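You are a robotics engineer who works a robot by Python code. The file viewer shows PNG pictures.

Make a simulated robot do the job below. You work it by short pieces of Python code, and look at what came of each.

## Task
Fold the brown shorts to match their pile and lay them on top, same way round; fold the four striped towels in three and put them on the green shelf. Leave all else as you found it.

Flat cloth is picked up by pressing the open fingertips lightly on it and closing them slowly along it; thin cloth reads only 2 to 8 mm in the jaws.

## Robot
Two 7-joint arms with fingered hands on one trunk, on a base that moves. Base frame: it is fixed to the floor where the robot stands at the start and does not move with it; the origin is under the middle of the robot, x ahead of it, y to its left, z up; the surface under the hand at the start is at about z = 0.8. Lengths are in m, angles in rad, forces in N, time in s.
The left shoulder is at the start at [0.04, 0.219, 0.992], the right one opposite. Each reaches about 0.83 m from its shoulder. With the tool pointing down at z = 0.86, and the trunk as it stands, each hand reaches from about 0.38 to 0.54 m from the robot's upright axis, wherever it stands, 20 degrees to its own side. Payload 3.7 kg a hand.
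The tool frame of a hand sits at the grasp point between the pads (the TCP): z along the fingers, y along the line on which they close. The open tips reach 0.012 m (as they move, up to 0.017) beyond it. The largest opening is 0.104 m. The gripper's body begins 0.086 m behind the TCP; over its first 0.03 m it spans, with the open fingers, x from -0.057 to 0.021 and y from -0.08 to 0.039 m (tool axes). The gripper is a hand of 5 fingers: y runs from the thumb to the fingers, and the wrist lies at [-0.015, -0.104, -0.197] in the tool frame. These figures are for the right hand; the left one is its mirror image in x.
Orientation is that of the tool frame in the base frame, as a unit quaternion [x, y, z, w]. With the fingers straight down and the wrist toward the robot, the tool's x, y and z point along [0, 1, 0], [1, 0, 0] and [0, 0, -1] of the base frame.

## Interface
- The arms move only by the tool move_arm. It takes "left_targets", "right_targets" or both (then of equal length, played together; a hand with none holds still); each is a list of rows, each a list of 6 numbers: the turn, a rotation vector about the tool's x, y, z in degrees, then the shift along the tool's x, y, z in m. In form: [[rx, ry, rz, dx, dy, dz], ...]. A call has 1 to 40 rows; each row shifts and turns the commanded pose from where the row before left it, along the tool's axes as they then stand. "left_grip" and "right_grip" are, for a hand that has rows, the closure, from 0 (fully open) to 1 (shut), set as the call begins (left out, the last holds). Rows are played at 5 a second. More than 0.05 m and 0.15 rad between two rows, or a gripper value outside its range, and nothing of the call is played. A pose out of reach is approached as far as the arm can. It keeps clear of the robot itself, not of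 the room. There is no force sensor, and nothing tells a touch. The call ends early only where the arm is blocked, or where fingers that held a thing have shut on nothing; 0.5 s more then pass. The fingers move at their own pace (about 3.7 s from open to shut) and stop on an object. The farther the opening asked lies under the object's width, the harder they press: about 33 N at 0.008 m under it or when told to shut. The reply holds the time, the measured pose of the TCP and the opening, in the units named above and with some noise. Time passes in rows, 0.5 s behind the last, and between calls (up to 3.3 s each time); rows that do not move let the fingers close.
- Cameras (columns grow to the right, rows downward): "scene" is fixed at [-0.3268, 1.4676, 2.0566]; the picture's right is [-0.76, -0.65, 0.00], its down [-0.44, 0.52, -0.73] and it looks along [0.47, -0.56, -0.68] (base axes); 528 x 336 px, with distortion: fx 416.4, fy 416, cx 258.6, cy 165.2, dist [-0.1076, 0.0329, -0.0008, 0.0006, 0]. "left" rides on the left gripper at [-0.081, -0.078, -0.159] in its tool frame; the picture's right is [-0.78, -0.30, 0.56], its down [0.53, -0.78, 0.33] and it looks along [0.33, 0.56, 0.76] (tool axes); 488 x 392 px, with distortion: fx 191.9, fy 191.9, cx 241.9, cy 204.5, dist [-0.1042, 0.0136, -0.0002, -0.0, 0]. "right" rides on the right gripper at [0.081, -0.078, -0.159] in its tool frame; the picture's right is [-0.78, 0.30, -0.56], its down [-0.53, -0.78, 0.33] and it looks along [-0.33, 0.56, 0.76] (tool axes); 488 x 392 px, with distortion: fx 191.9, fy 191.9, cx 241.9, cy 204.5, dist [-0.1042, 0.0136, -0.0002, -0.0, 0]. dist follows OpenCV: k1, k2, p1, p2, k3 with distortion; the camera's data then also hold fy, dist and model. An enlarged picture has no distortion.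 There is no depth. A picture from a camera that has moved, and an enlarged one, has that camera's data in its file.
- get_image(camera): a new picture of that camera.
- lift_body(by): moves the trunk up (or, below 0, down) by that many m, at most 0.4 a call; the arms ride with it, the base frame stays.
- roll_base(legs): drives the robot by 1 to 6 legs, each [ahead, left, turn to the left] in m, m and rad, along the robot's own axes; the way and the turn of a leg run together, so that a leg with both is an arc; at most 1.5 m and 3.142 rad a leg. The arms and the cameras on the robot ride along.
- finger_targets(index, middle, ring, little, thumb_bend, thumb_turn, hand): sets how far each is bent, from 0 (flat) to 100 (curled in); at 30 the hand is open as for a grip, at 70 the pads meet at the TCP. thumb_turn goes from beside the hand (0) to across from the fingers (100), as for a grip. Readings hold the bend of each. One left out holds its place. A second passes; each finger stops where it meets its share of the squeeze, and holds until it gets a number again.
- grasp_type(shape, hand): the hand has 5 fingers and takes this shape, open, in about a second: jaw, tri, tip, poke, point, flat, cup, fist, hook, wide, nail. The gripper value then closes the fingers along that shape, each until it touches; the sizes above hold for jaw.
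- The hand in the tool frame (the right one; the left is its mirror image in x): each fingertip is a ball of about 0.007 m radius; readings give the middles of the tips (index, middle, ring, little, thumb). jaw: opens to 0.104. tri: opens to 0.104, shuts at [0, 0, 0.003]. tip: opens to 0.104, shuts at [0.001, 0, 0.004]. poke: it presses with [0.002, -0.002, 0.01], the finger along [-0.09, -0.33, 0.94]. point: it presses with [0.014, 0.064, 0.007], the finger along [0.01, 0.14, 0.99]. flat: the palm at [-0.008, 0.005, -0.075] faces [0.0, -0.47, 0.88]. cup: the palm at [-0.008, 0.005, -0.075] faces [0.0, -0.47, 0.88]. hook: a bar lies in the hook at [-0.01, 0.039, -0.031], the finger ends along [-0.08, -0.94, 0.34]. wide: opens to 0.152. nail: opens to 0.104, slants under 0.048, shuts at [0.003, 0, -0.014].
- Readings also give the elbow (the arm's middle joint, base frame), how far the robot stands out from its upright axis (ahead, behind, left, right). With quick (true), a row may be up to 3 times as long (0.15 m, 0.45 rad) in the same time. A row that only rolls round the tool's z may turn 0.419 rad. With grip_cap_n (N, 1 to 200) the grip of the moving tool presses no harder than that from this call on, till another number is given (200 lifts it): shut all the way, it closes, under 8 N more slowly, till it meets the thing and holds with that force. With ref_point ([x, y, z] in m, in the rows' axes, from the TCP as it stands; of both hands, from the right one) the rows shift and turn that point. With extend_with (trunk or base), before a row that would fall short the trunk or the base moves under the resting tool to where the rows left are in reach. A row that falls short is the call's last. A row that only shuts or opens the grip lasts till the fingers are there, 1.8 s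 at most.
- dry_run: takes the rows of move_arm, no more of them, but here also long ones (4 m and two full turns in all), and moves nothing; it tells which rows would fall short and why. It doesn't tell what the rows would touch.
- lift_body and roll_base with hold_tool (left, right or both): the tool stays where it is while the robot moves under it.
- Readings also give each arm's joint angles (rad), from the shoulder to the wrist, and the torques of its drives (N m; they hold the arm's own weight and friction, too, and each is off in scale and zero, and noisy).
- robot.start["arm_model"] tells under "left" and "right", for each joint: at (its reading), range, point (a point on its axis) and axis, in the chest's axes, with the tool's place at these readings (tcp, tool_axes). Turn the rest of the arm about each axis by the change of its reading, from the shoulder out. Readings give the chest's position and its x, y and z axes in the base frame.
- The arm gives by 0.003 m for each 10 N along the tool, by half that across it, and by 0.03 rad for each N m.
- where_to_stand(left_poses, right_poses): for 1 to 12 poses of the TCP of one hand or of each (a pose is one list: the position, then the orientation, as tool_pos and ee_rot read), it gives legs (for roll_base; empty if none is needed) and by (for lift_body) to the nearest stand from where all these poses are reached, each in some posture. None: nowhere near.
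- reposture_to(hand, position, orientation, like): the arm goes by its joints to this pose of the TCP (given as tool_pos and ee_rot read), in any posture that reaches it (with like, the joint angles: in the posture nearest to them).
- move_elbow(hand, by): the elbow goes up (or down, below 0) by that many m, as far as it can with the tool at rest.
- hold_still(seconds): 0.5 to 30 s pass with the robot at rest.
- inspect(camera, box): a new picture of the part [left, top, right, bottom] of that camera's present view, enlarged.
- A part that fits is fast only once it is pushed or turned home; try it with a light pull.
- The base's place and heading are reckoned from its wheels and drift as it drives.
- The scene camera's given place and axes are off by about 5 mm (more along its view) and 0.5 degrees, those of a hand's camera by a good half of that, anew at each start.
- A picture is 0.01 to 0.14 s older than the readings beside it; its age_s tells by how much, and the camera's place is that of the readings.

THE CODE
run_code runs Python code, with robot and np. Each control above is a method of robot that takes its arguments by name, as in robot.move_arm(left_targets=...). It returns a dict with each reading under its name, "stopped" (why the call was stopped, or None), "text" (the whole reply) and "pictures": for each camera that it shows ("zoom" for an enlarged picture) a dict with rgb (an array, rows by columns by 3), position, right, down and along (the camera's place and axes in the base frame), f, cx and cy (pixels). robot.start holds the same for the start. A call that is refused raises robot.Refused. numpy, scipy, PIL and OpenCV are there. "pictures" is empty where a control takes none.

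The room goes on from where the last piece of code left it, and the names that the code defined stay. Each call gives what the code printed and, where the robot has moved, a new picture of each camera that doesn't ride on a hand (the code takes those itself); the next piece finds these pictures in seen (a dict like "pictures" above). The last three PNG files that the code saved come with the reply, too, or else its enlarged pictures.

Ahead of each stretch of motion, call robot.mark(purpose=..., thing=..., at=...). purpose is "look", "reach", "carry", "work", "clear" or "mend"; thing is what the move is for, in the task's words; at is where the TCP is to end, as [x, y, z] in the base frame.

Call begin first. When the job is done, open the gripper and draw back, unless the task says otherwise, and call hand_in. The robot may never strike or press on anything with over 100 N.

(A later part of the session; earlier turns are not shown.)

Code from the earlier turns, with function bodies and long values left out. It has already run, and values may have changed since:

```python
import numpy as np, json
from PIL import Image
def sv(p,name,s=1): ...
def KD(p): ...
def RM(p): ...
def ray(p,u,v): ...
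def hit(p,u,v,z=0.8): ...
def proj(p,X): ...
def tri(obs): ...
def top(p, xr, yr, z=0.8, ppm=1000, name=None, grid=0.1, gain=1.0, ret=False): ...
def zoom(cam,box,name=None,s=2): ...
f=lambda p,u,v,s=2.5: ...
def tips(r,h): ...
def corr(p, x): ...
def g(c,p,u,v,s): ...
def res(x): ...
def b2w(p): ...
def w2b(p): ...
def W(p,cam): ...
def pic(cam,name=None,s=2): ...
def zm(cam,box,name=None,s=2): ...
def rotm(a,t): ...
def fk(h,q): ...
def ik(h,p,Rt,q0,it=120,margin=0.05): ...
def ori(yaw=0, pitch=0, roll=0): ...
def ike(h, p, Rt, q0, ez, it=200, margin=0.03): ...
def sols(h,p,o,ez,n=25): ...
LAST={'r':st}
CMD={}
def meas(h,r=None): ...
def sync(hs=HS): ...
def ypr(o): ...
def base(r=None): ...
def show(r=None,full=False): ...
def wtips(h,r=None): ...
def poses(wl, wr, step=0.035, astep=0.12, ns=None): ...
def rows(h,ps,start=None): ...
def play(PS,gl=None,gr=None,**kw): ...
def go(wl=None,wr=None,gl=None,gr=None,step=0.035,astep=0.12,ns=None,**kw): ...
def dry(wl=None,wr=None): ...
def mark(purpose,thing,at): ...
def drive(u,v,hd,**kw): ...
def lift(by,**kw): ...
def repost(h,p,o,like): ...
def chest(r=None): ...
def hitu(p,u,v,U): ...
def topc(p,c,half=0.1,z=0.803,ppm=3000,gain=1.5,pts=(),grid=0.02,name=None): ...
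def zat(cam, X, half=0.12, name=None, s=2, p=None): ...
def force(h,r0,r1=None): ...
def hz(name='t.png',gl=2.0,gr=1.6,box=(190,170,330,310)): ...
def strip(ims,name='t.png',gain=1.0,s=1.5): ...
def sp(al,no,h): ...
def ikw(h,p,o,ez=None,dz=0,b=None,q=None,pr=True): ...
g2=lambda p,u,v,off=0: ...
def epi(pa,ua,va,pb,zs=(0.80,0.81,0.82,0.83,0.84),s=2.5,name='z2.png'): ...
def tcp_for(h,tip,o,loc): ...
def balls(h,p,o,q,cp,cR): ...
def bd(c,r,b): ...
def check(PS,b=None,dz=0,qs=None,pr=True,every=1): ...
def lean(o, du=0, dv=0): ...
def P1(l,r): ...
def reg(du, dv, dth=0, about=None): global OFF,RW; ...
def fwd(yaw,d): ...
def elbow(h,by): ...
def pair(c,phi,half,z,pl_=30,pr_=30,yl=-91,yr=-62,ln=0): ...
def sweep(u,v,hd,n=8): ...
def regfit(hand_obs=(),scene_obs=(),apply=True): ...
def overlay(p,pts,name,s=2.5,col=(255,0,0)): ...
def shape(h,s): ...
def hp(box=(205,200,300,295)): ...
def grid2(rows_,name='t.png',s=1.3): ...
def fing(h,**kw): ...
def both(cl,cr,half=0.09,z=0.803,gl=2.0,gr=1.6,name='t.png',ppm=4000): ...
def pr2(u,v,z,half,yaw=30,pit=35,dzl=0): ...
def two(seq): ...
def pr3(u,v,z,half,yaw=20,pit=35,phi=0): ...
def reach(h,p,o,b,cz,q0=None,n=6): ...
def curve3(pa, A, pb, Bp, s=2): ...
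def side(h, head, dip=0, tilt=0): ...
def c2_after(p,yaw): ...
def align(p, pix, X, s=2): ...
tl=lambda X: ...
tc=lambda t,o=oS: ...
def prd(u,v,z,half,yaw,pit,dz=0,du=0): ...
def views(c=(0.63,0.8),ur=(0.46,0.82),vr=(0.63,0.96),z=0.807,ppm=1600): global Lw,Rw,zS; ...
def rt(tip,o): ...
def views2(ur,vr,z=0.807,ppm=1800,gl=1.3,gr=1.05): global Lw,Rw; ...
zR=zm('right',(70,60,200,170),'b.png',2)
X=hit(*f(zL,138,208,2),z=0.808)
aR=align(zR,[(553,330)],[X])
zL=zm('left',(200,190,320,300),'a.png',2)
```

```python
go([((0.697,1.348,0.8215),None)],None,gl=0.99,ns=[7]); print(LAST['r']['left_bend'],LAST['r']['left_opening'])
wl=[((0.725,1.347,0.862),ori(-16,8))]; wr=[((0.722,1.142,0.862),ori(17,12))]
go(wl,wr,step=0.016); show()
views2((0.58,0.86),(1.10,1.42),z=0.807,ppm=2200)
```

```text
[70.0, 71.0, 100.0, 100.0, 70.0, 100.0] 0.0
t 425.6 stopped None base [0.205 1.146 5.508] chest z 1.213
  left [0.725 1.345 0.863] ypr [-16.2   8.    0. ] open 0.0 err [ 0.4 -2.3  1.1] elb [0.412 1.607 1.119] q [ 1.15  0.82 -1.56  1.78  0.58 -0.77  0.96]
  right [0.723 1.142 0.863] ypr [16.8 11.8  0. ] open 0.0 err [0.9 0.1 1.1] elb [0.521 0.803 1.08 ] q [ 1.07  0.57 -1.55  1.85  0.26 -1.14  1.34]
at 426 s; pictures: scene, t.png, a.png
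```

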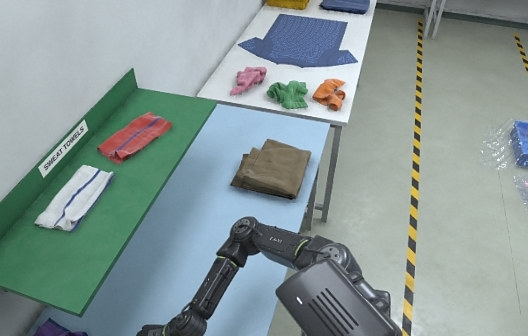

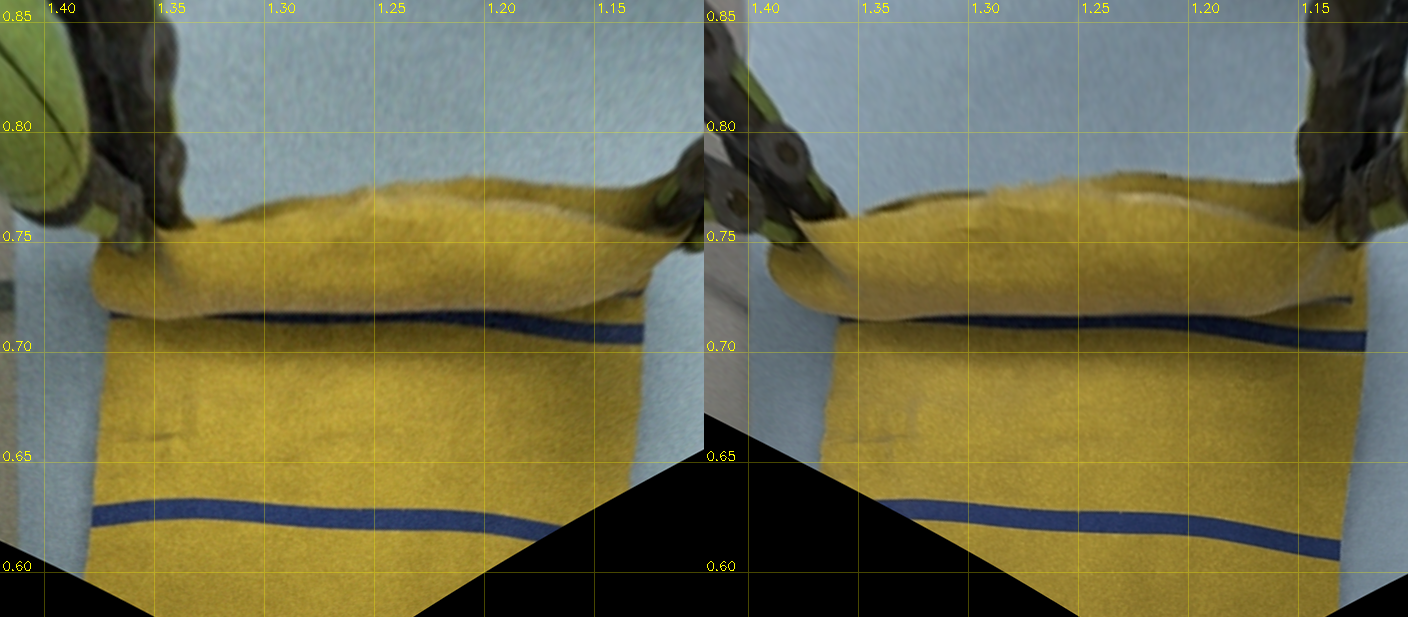

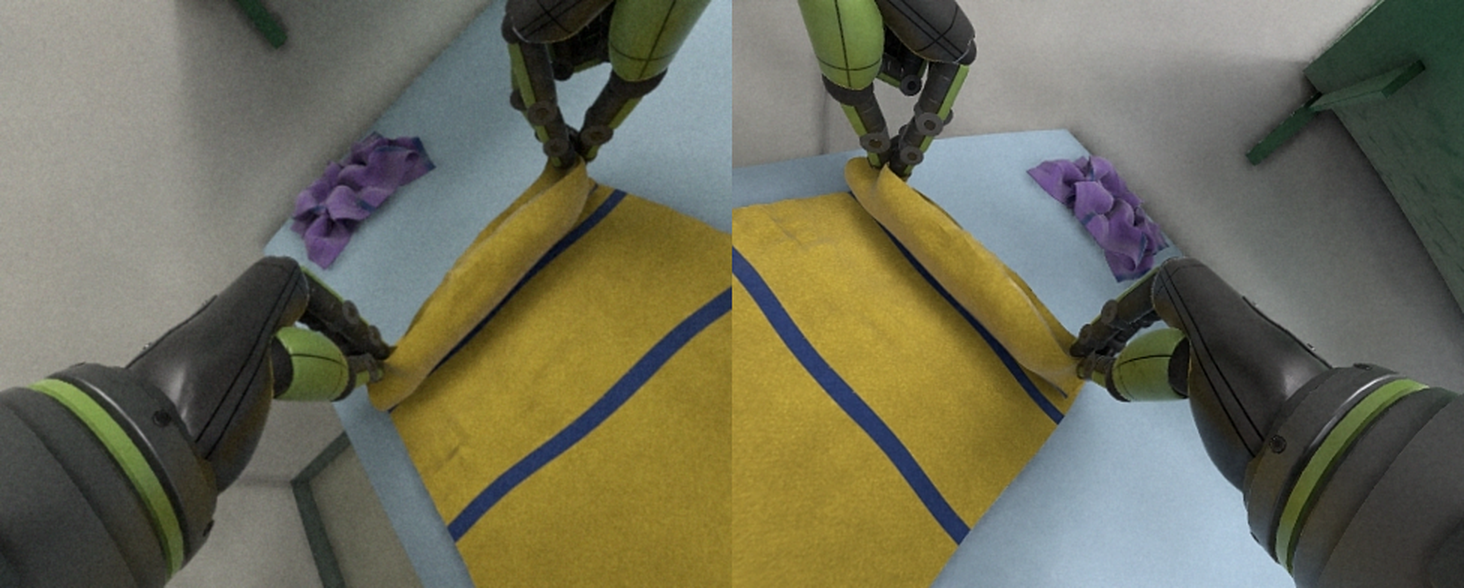

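```python
wl=[((0.77,1.347,0.892),ori(-16,14)),((0.828,1.345,0.895),ori(-16,18))]; wr=[((0.76,1.141,0.885),ori(17,14)),((0.808,1.139,0.886),ori(17,18))]
check(poses(wl,wr))
go(wl,wr,step=0.018); show()
views2((0.62,0.90),(1.08,1.42),z=0.805,ppm=2100)
```

```text
{'shelf': (0.105, 'right', 'palm', 3), 'wall': (0.265, 'left', 'fing', 3), 'table': (0.123, 'right', 'palm', 0), 'self': (0.055, 'cam', 'cam', 0)} ik {'left': 0.0001, 'right': 0.0}
t 427.7 stopped None base [0.205 1.146 5.508] chest z 1.2133
  left [0.828 1.342 0.896] ypr [-16.1  17.8  -0.3] open 0.0 err [ 0.2 -3.1  1.1] elb [0.449 1.574 1.122] q [ 1.21  0.67 -1.53  1.46  0.6  -0.56  0.89]
  right [0.808 1.139 0.888] ypr [16.9 17.8  0.2] open 0.0 err [0.3 0.  1.6] elb [0.534 0.816 1.094] q [ 1.13  0.53 -1.51  1.62  0.27 -0.95  1.28]
at 428 s; pictures: scene, t.png, a.png
```

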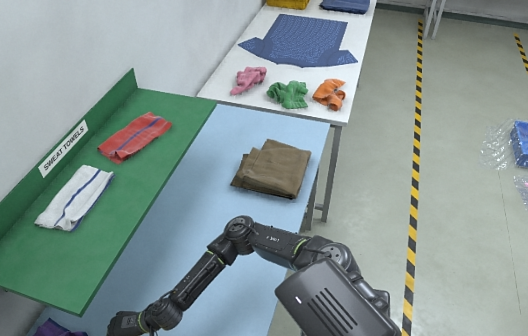

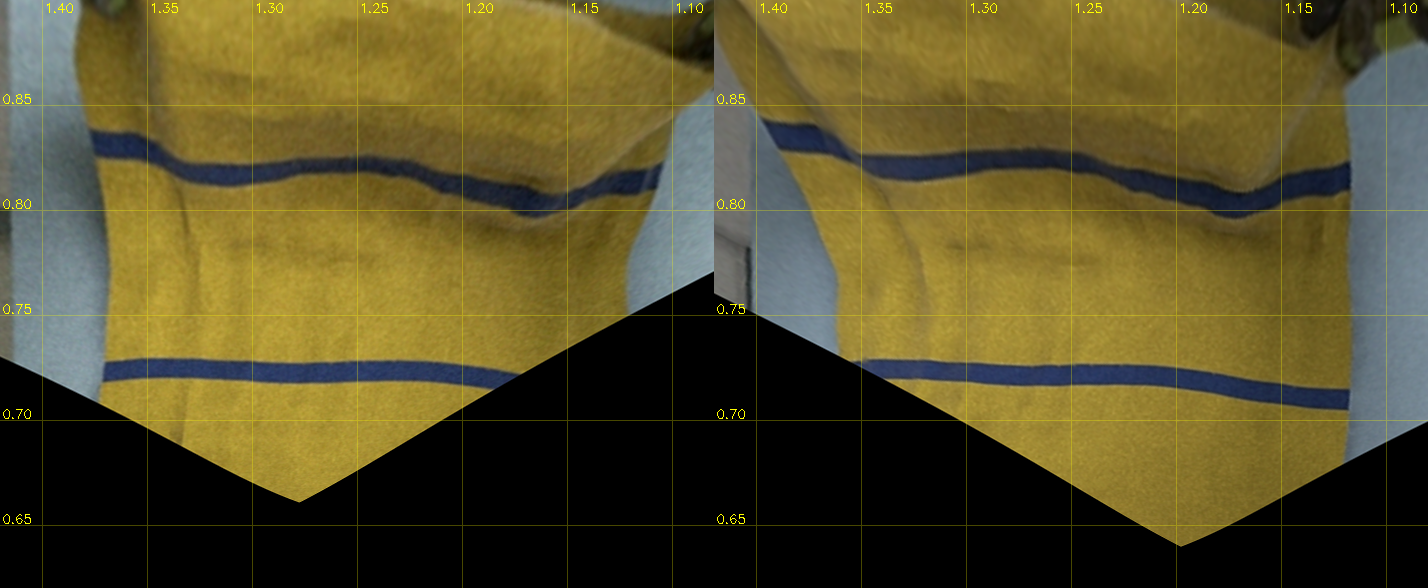

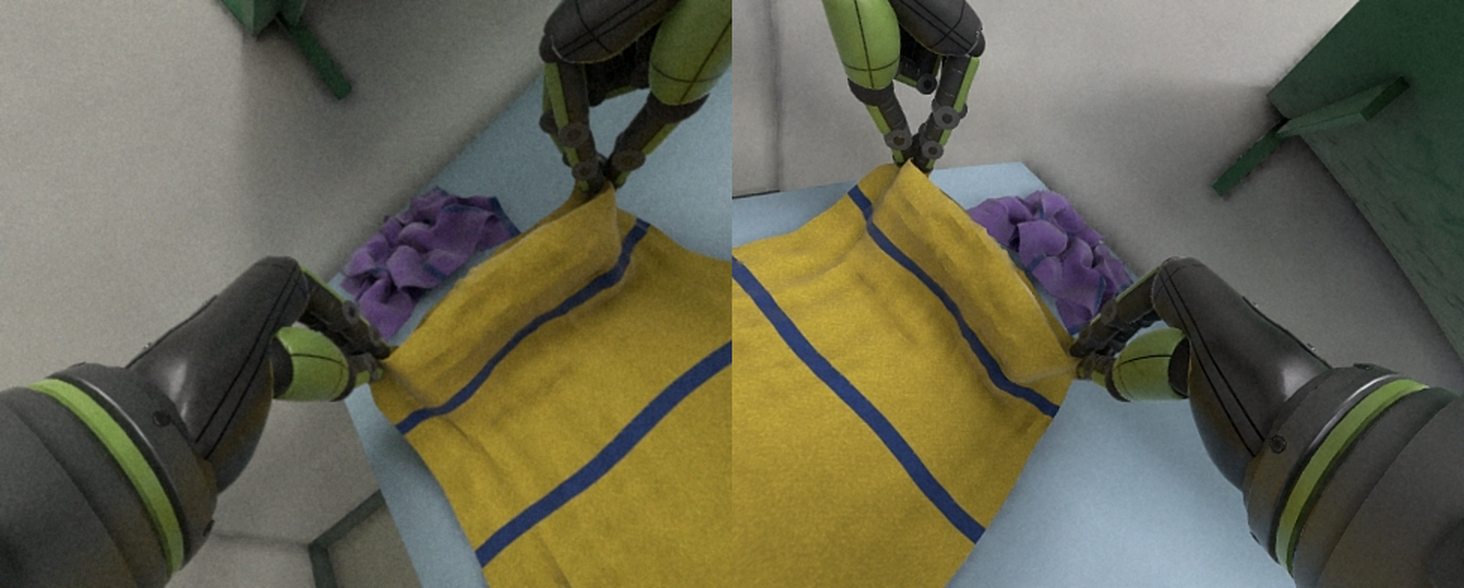

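```python
wl=[((0.80,1.346,0.877),ori(-16,16)),((0.757,1.348,0.858),ori(-16,12)),((0.718,1.349,0.829),ori(-16,6))]
wr=[((0.785,1.140,0.873),ori(17,16)),((0.745,1.141,0.855),ori(17,12)),((0.709,1.142,0.828),ori(17,6))]
check(poses(wl,wr))
mark('work','yellow striped towel',wl[-1][0])
go(wl,wr,step=0.016); show()
views2((0.58,0.86),(1.08,1.42),z=0.807,ppm=2100)
```

```text
{'shelf': (0.122, 'right', 'palm', 0), 'wall': (0.291, 'left', 'fing', 0), 'table': (0.079, 'right', 'palm', 4), 'self': (0.047, 'cam', 'cam', 4)} ik {'left': 0.0, 'right': 0.0}
t 430.1 stopped None base [0.205 1.146 5.508] chest z 1.2136
  left [0.718 1.347 0.83 ] ypr [-15.9   6.1  -0.2] open 0.0 err [ 0.1 -2.1  1.1] elb [0.412 1.602 1.107] q [ 1.1   0.8  -1.58  1.73  0.55 -0.74  0.98]
  right [0.709 1.143 0.83 ] ypr [16.9  6.   0.1] open 0.0 err [0.3 1.3 2.4] elb [0.522 0.812 1.074] q [ 1.05  0.54 -1.58  1.79  0.34 -1.12  1.32]
at 430 s; pictures: scene, t.png, a.png
```

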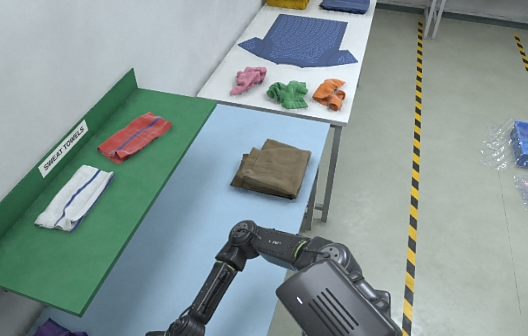

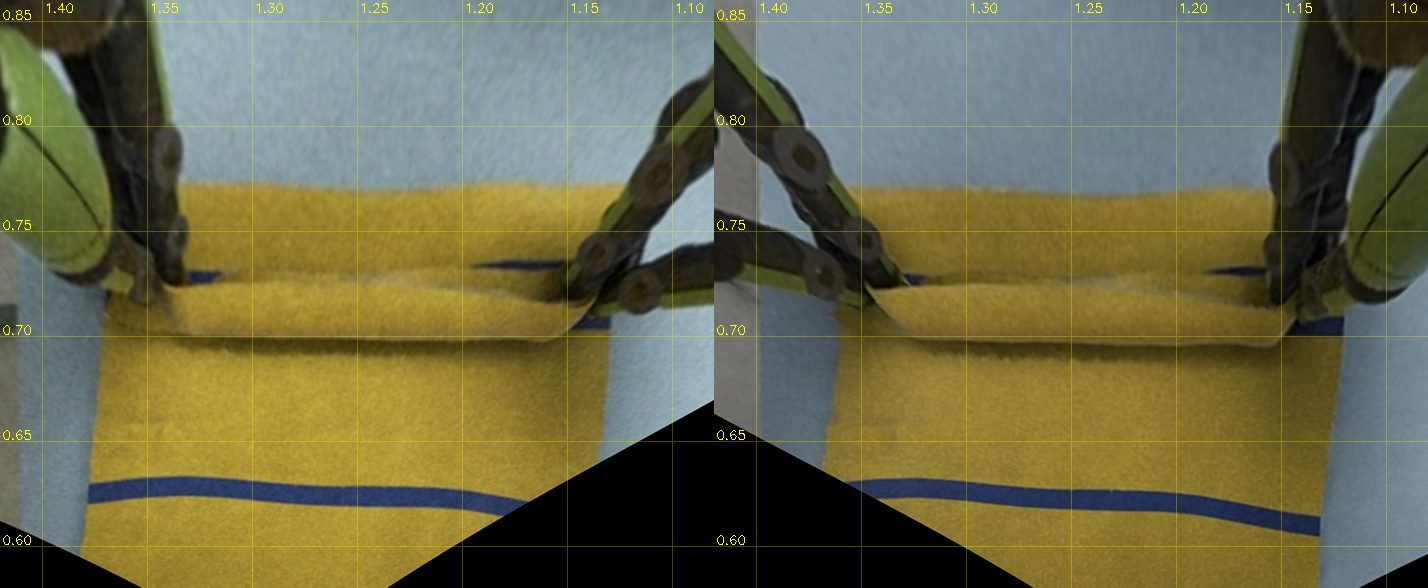

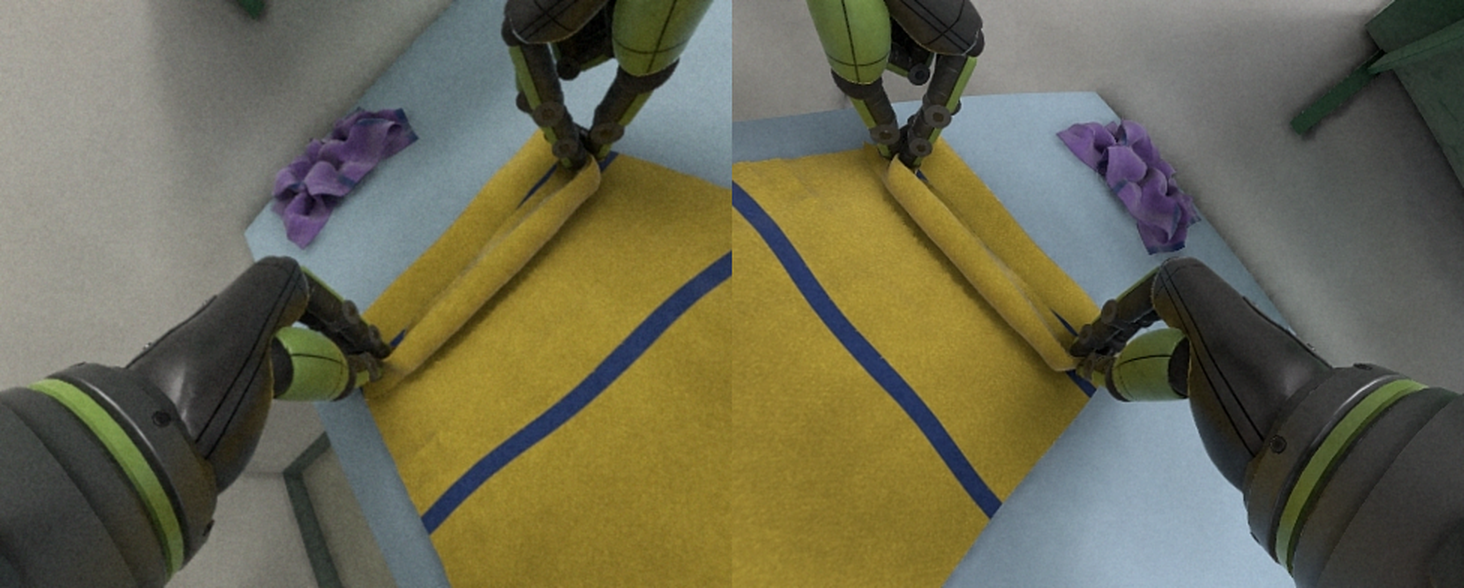

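```python
pl,ol=CMD['left']; prr,orr=CMD['right']
mark('clear','yellow striped towel',pl+[-0.02,0,0.03])
wl=[(pl+[-0.028,0.004,-0.002],ori(-16,1)),(pl+[-0.026,0.004,0.022],ori(-16,-1))]
wr=[(prr+[-0.028,-0.004,-0.002],ori(17,1)),(prr+[-0.026,-0.004,0.022],ori(17,-1))]
go(wl,wr,gl=0.7,gr=0.7,ns=[6,3]); show()
views2((0.58,0.86),(1.08,1.42),z=0.807,ppm=2100)
```

```text
t 432.5 stopped None base [0.205 1.146 5.508] chest z 1.2139
  left [0.693 1.352 0.852] ypr [-16.2  -1.1  -0. ] open 0.0311 err [ 0.8 -0.7  1.4] elb [0.414 1.61  1.131] q [ 1.2   0.83 -1.62  1.81  0.75 -0.86  0.89]
  right [0.683 1.138 0.851] ypr [17.  -1.  -0.1] open 0.0322 err [ 0.3 -0.4  1.2] elb [0.529 0.809 1.092] q [ 1.12  0.55 -1.57  1.86  0.53 -1.23  1.27]
at 433 s; pictures: scene, t.png, a.png
```

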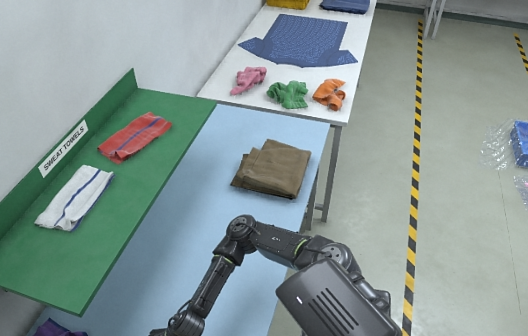

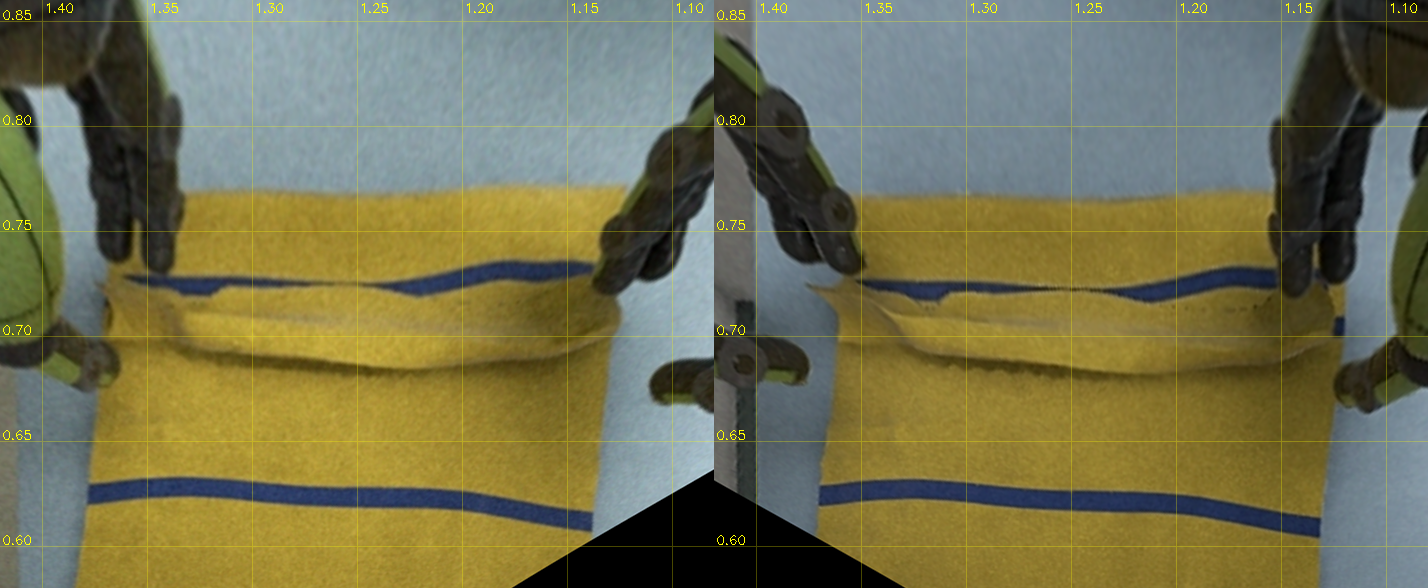

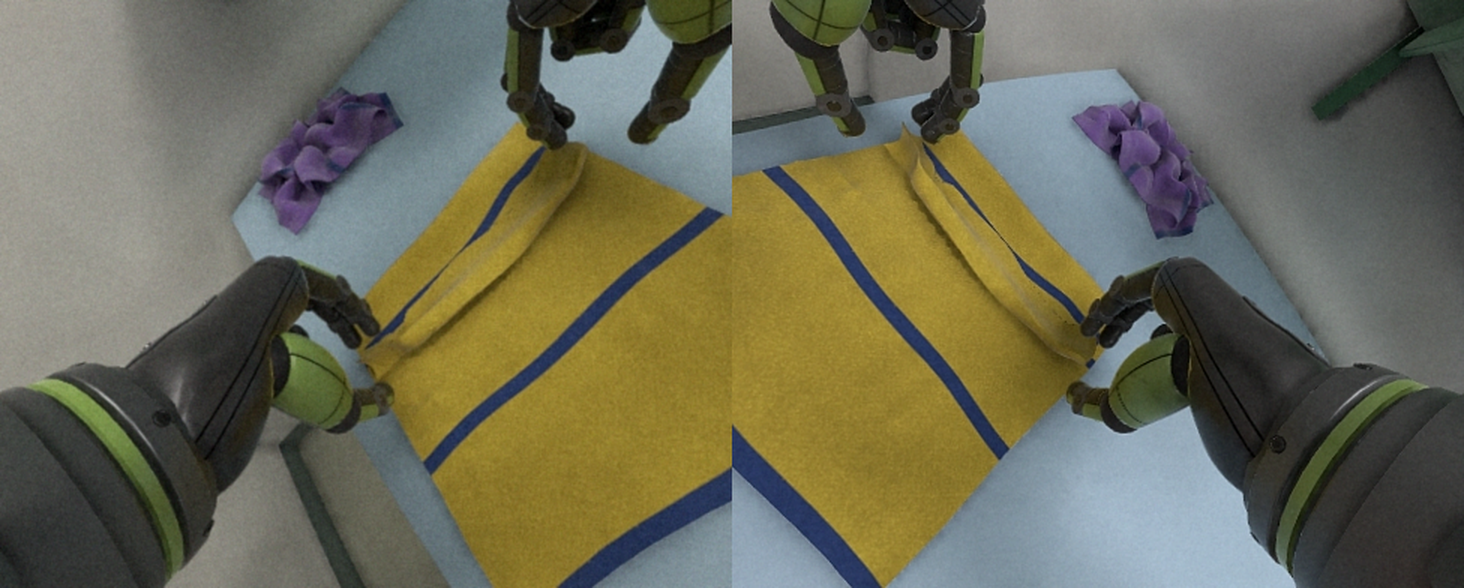

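```python
mark('reach','yellow striped towel',(0.759,1.347,0.8115))
wl=[((0.745,1.348,0.853),ori(-15,-1.2)),((0.760,1.347,0.838),None)]; wr=[((0.745,1.139,0.853),ori(15,-1.2)),((0.760,1.139,0.838),None)]
check(poses(wl,wr))
go(wl,wr,ns=[3,2]); show()
both((0.755,1.34),(0.755,1.145),half=0.07,z=0.807,gl=1.4,gr=1.1,ppm=4800)
```

```text
{'shelf': (0.116, 'right', 'wrist', 2), 'wall': (0.318, 'right', 'fing', 2), 'table': (0.09, 'right', 'palm', 2), 'self': (0.03, 'cam', 'cam', 2)} ik {'left': 0.0001, 'right': 0.0}
t 434.1 stopped None base [0.205 1.146 5.508] chest z 1.2136
  left [0.76  1.346 0.839] ypr [-15.3  -1.2  -0.2] open 0.0311 err [ 0.1 -0.7  1.2] elb [0.451 1.571 1.123] q [ 1.22  0.66 -1.6   1.5   0.88 -0.78  0.74]
  right [0.76  1.139 0.84 ] ypr [15.  -1.1 -0.1] open 0.0322 err [ 0.4 -0.3  1.6] elb [0.541 0.837 1.092] q [ 1.14  0.46 -1.52  1.54  0.62 -1.09  1.12]
at 434 s; pictures: scene, t.png
```

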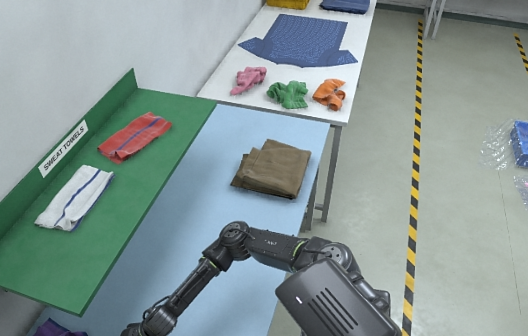

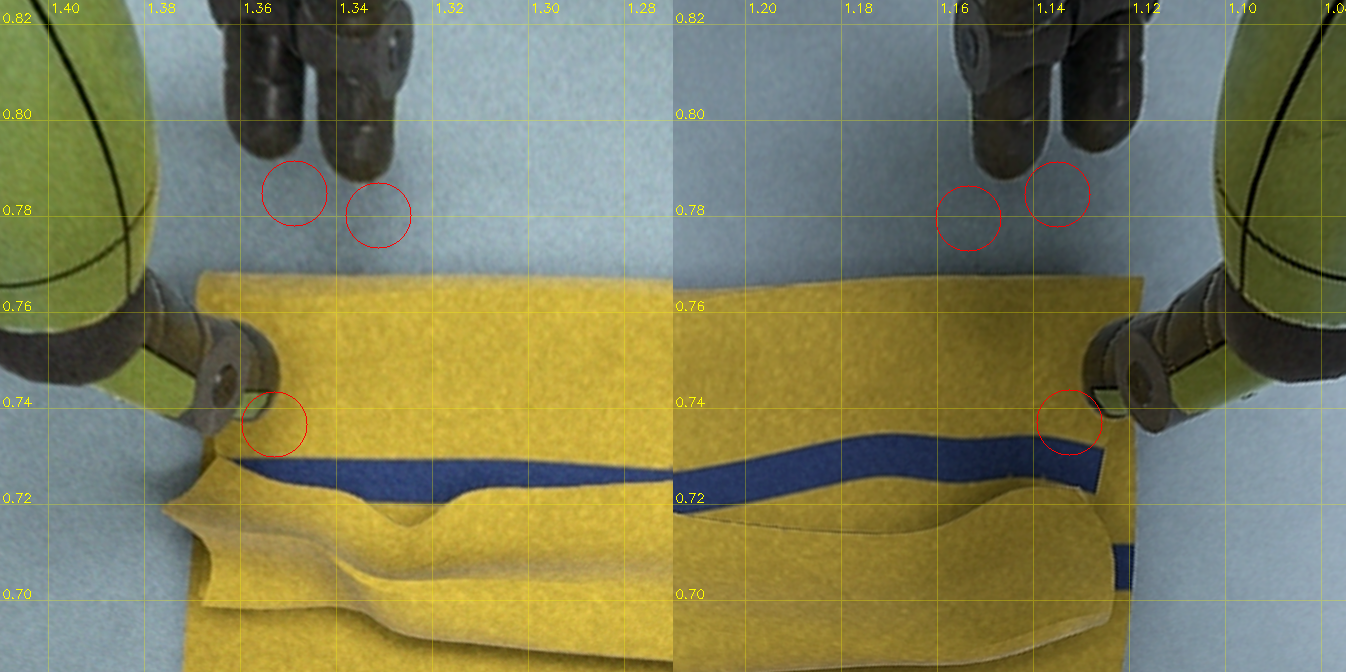

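```python
r0=LAST['r']
wl=[((0.759,1.347,0.8115),None)]; wr=[((0.759,1.142,0.8112),None)]
go(wl,wr,ns=[4]); print(force('left',r0).round(1),force('right',r0).round(1))
go([(None,None)],[(None,None)],gl=0.99,gr=0.99,ns=[7]); print(LAST['r']['left_bend'],LAST['r']['right_bend'])
V2=1.2445
mark('carry','yellow striped towel',(0.745,1.14,1.335))
wl,wr=two([pr3(0.745,V2,0.865,0.1015,18,8)])
go(wl,wr,ns=[4]); show()
hz(gl=1.3,gr=1.0)
```

```text
[-0.6  1.1  5.4] [-0.6 -1.1  3.3]
[71.0, 71.0, 100.0, 100.0, 66.0, 100.0] [68.0, 72.0, 100.0, 100.0, 66.0, 100.0]
t 439.6 stopped None base [0.205 1.146 5.508] chest z 1.2127
  left [0.745 1.344 0.867] ypr [-17.9   8.2  -0.3] open 0.0 err [ 0.2 -1.7  1.5] elb [0.421 1.6   1.121] q [ 1.17  0.79 -1.56  1.7   0.66 -0.72  0.87]
  right [0.745 1.144 0.867] ypr [18.   8.1  0. ] open 0.0 err [-0.1  1.   1.9] elb [0.531 0.812 1.09 ] q [ 1.12  0.54 -1.52  1.74  0.42 -1.09  1.23]
at 440 s; pictures: scene, t.png
```

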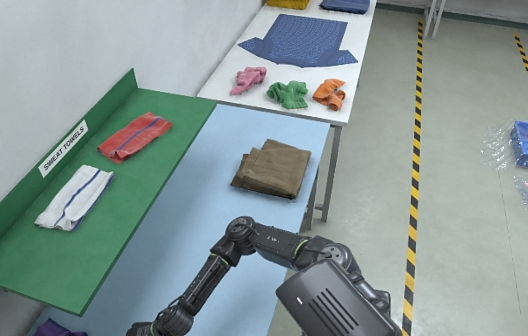

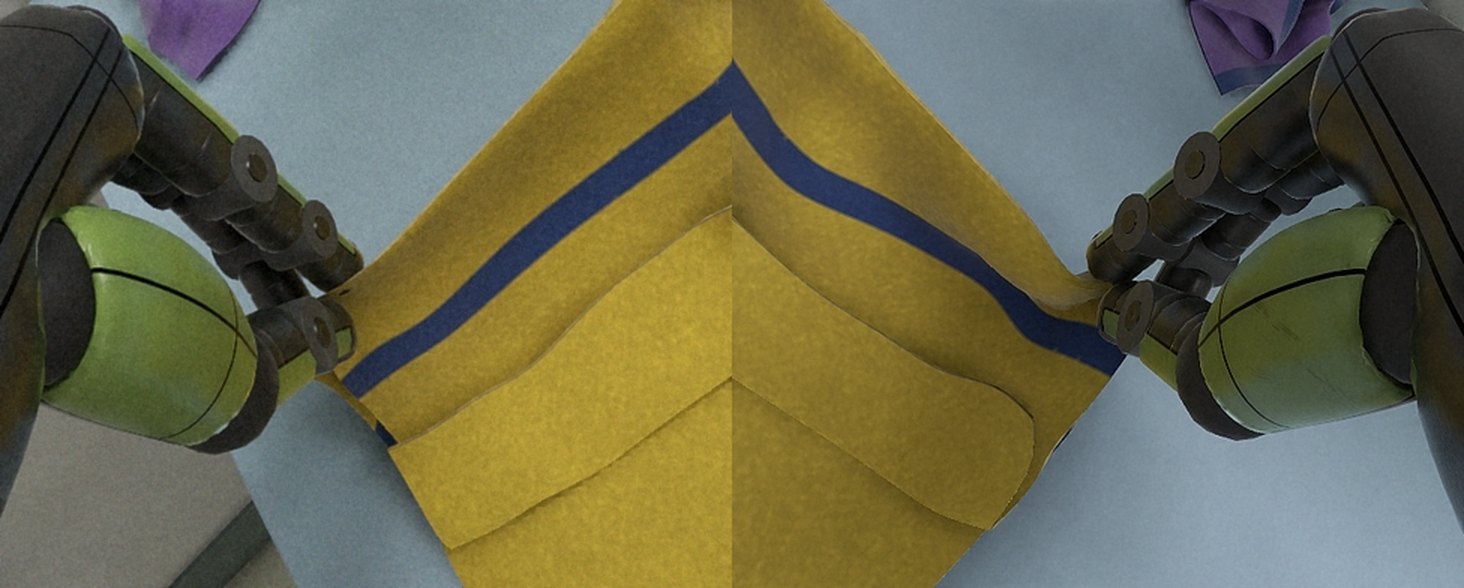

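```python
V3=1.04
seq=[pr3(0.705,V2,0.975,0.1015,22,22),pr3(0.69,V2-0.02,1.09,0.1015,25,35),pr3(0.71,1.13,1.22,0.1015,26,45),pr3(0.755,V3,1.325,0.1015,25,52)]
wl,wr=two(seq); PS=poses(wl,wr,step=0.03); check(PS,pr=2); dry(wl,wr)
mark('carry','yellow striped towel',wl[-1][0])
play(PS); show()
Lw=pic('left'); Rw=pic('right')
strip([Lw['rgb'],Rw['rgb']],'a.png',1.2)
```

```text
{'shelf': (0.077, 'right', 'fing', 5), 'wall': (0.351, 'left', 'fing', 0), 'table': (0.143, 'right', 'palm', 0), 'self': (0.063, 'cam', 'cam', 0)} ik {'left': 0.0, 'right': 0.0001}
      left [ 1.17  0.44 -1.53  1.8   0.5  -1.05  0.89] [ 1.68  1.14 -1.18  2.27  0.62 -0.68  1.13]
      right [ 1.13  0.58 -1.51  1.85  0.24 -1.25  0.73] [ 1.66  1.33 -1.12  2.41  1.03 -0.66  1.31]
every row is in reach
t 444.1 stopped None base [0.205 1.146 5.508] chest z 1.2137
  left [0.755 1.139 1.326] ypr [-25.2  51.9  -0.2] open 0.0 err [ 0.  -2.3  1. ] elb [0.503 1.514 1.256] q [ 1.69  0.44 -1.19  1.9   0.5  -1.04  1.13]
  right [0.755 0.938 1.326] ypr [25.1 51.9 -0.1] open 0.0 err [-0.3 -0.3  1.1] elb [0.386 0.641 1.229] q [ 1.63  1.32 -1.08  2.07  1.03 -0.67  0.72]
at 444 s; pictures: scene, a.png
```

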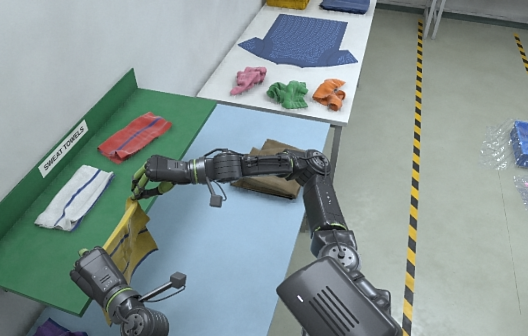

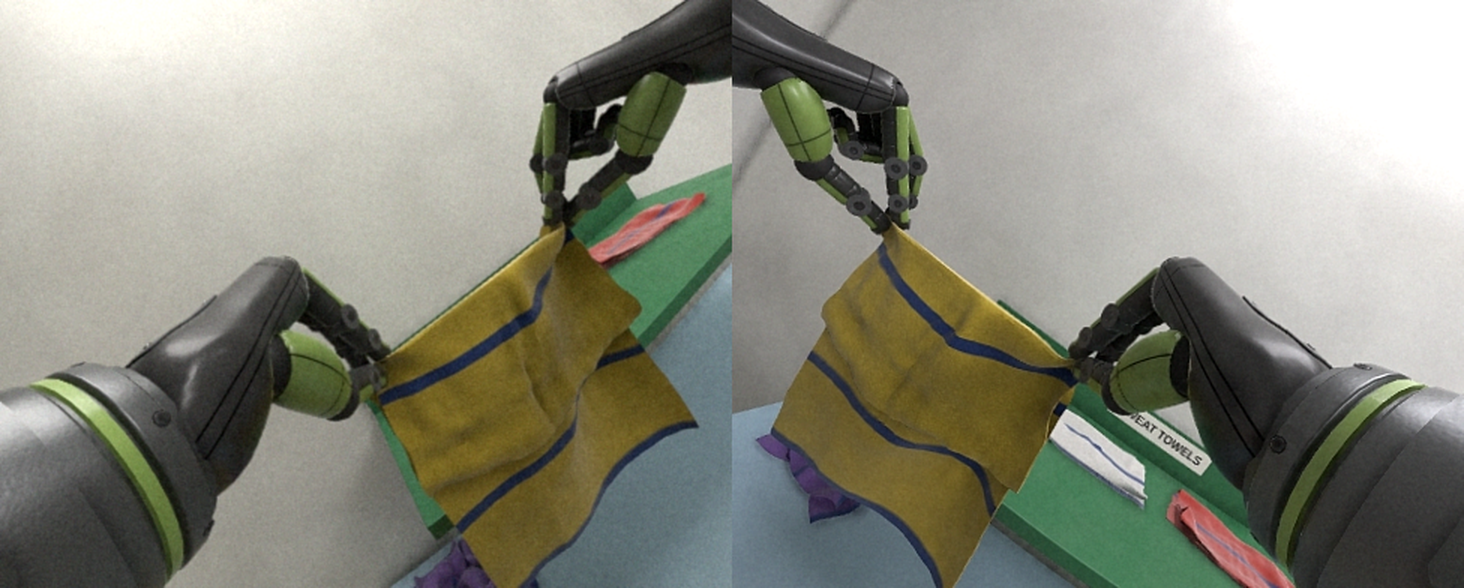

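```python
for nm,a,b in [('L s1',(460,528),(812,357)),('R s1',(640,350),(994,515)),('L s3',(383,398),(883,246)),('R s3',(569,236),(1074,376)),('L flap',(437,500),(826,330)),('R flap',(630,328),(1017,492)),('L hem',(500,590),(773,432)),('R hem',(699,427),(942,600))]:
    X,e=tri([g2(Lw,*a),g2(Rw,*b,732)]); print(nm,X.round(3),round(e[0],4))
a=top(Rw,(0.80,1.16),(0.40,1.05),z=1.15,ppm=1500,grid=0.05,gain=1.1,name='t.png')
```

```text
L s1 [0.782 1.156 1.157] 0.0006
R s1 [0.774 0.929 1.173] 0.0024
L s3 [0.776 1.143 1.291] 0.0007
R s3 [0.766 0.943 1.305] 0.0003
L flap [0.783 1.158 1.19 ] 0.0018
R flap [0.777 0.925 1.197] 0.0
L hem [0.793 1.164 1.053] 0.0066
R hem [0.763 0.921 1.076] 0.0005
at 444 s; pictures: t.png
```

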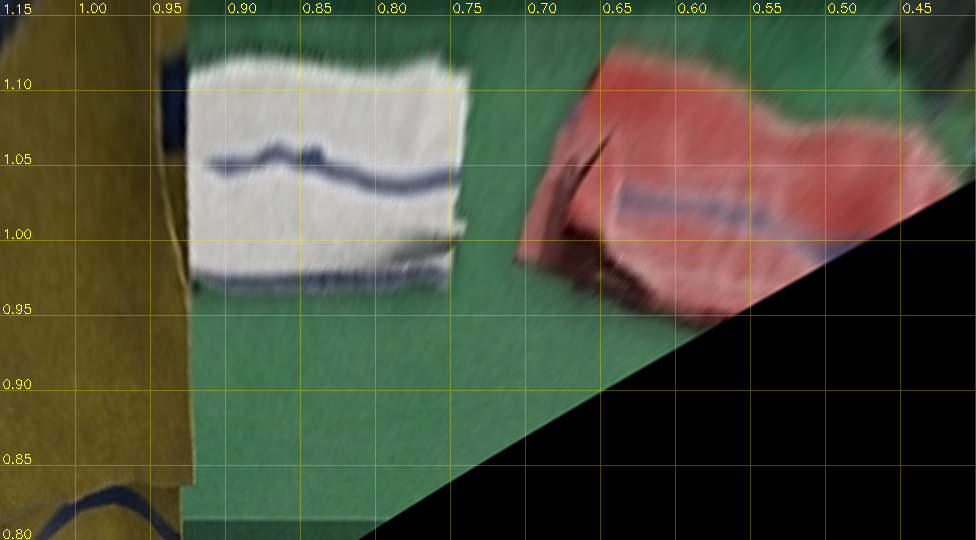

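```python
seq=[prd(0.79,V3,1.338,0.1015,24,52,0.013),prd(0.905,V3,1.336,0.1015,22,50,0.013)]
wl,wr=two(seq); PS=poses(wl,wr,step=0.02); check(PS,pr=2)
mark('work','yellow striped towel',(0.95,V3+0.1,1.275))
play(PS); show()
Lw=pic('left'); Rw=pic('right')
strip([Lw['rgb'],Rw['rgb']],'a.png',1.2)
zS=zm('scene',(0,170,180,336),'b.png',2)
```

```text
{'shelf': (0.16, 'right', 'thumb', 6), 'wall': (0.213, 'left', 'tips', 7), 'table': (0.367, 'right', 'elbow', 1), 'self': (0.129, 'cam', 'cam', 7)} ik {'left': 0.0001, 'right': 0.0001}
      left [ 1.69  0.21 -1.26  1.19  0.51 -1.    0.86] [ 1.74  0.43 -1.19  1.83  0.65 -0.68  1.11]
      right [ 1.62  0.95 -1.18  1.49  0.99 -0.67  0.43] [ 1.66  1.28 -1.09  2.02  1.09 -0.58  0.72]
t 446.2 stopped None base [0.205 1.146 5.508] chest z 1.213
  left [0.905 1.139 1.336] ypr [-22.1  50.   -0.2] open 0.0 err [ 0.5 -2.6  0.4] elb [0.526 1.442 1.274] q [ 1.74  0.2  -1.25  1.19  0.65 -0.69  0.85]
  right [0.906 0.938 1.324] ypr [22.5 50.  -0.4] open 0.0 err [ 1.  -0.4  0.9] elb [0.481 0.703 1.244] q [ 1.69  0.96 -1.22  1.49  1.12 -0.56  0.43]
at 447 s; pictures: scene, a.png, b.png
```

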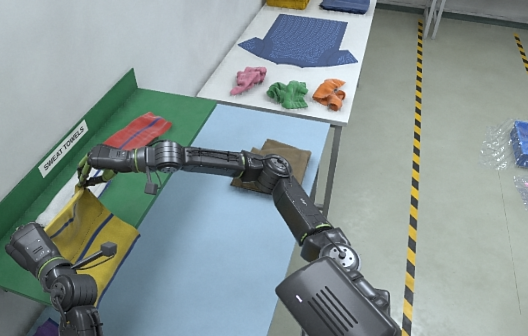

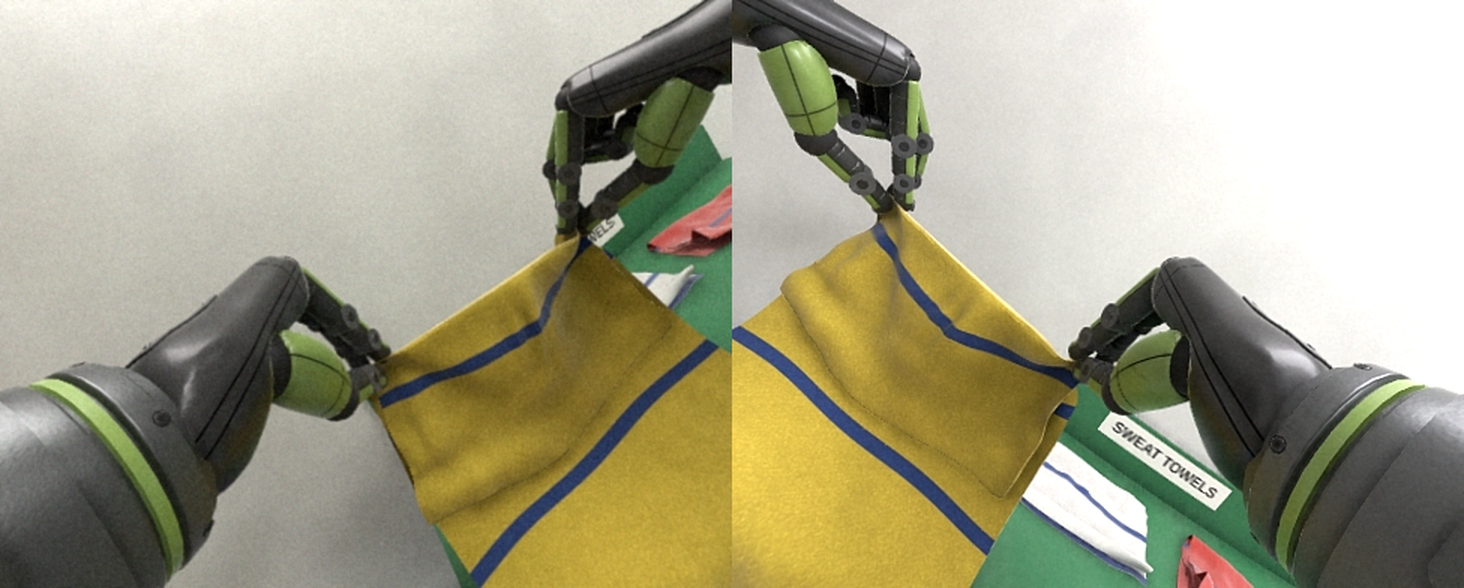

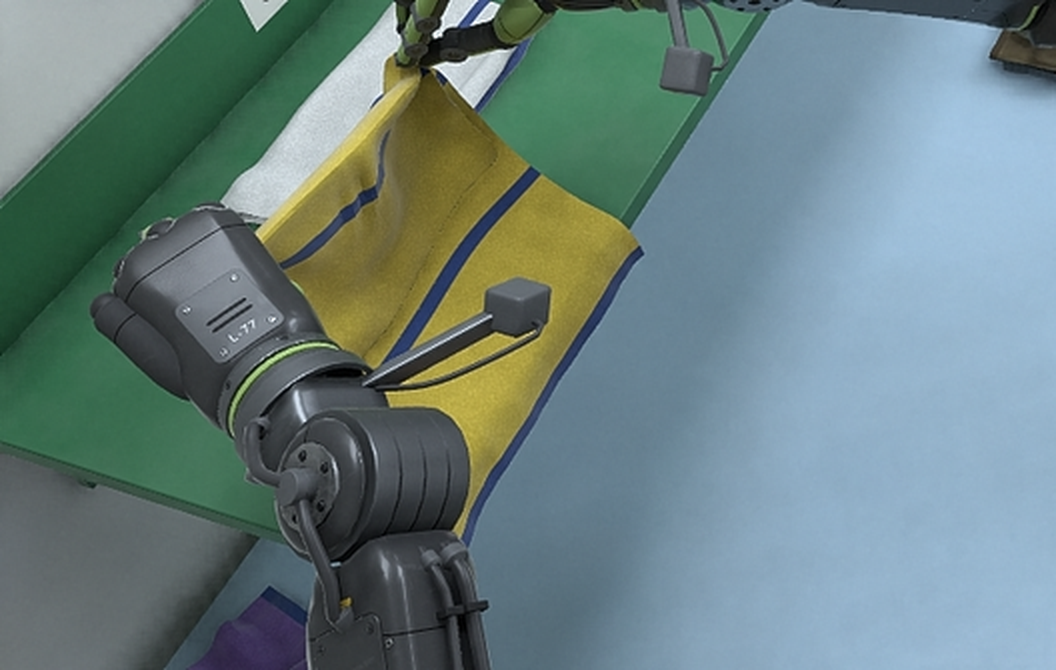

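```python
print(hit(*f(zS,643,250,2),z=1.135),hit(*f(zS,470,540,2),z=1.135),hit(*f(zS,620,222,2),z=1.14))
seq=[prd(0.948,V3,1.336,0.1015,21,50,0.013),prd(0.956,V3,1.305,0.1015,21,48,0.012),prd(0.955,V3,1.278,0.1015,21,46,0.010)]
wl,wr=two(seq); PS=poses(wl,wr,step=0.014); check(PS,pr=2)
play(PS); show()
Lw=pic('left'); Rw=pic('right')
strip([Lw['rgb'],Rw['rgb']],'a.png',1.2)
zS=zm('scene',(0,170,180,336),'t.png',2)
a=top(Lw,(0.78,1.04),(0.87,1.21),z=1.143,ppm=1600,grid=0.05,gain=1.3); b=top(Rw,(0.78,1.04),(0.87,1.21),z=1.143,ppm=1600,grid=0.05,gain=1.1); c_=top(zS,(0.78,1.04),(0.87,1.21),z=1.143,ppm=1600,grid=0.05)
Image.fromarray(np.hstack([a,c_,b])).save('b.png')
```

```text
[0.797 0.921 1.135] [0.791 1.149 1.135] [0.823 0.907 1.14 ]
   {'shelf': (0.11, 'right', 'thumb', 8), 'wall': (0.162, 'right', 'fing', 8), 'table': (0.369, 'right', 'ua2', 8), 'self': (0.119, 'cam', 'cam', 8)} ik {'left': 0.0001, 'right': 0.0001}
      left [ 1.69  0.09 -1.3   0.9   0.66 -0.66  0.71] [ 1.76  0.19 -1.25  1.14  0.75 -0.54  0.83]
      right [ 1.64  0.84 -1.27  1.27  1.11 -0.55  0.31] [ 1.7   0.93 -1.22  1.44  1.18 -0.5   0.43]
t 449.2 stopped None base [0.205 1.146 5.508] chest z 1.2134
  left [0.956 1.138 1.279] ypr [-21.   46.   -0.5] open 0.0 err [ 0.9 -3.1  0.7] elb [0.535 1.406 1.261] q [ 1.7   0.08 -1.32  0.91  0.76 -0.55  0.73]
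  right [0.956 0.937 1.269] ypr [20.6 46.3  0.2] open 0.0 err [ 1.  -1.7  0.9] elb [0.506 0.728 1.235] q [ 1.64  0.86 -1.27  1.29  1.17 -0.48  0.32]
at 450 s; pictures: scene, a.png, t.png, b.png
```

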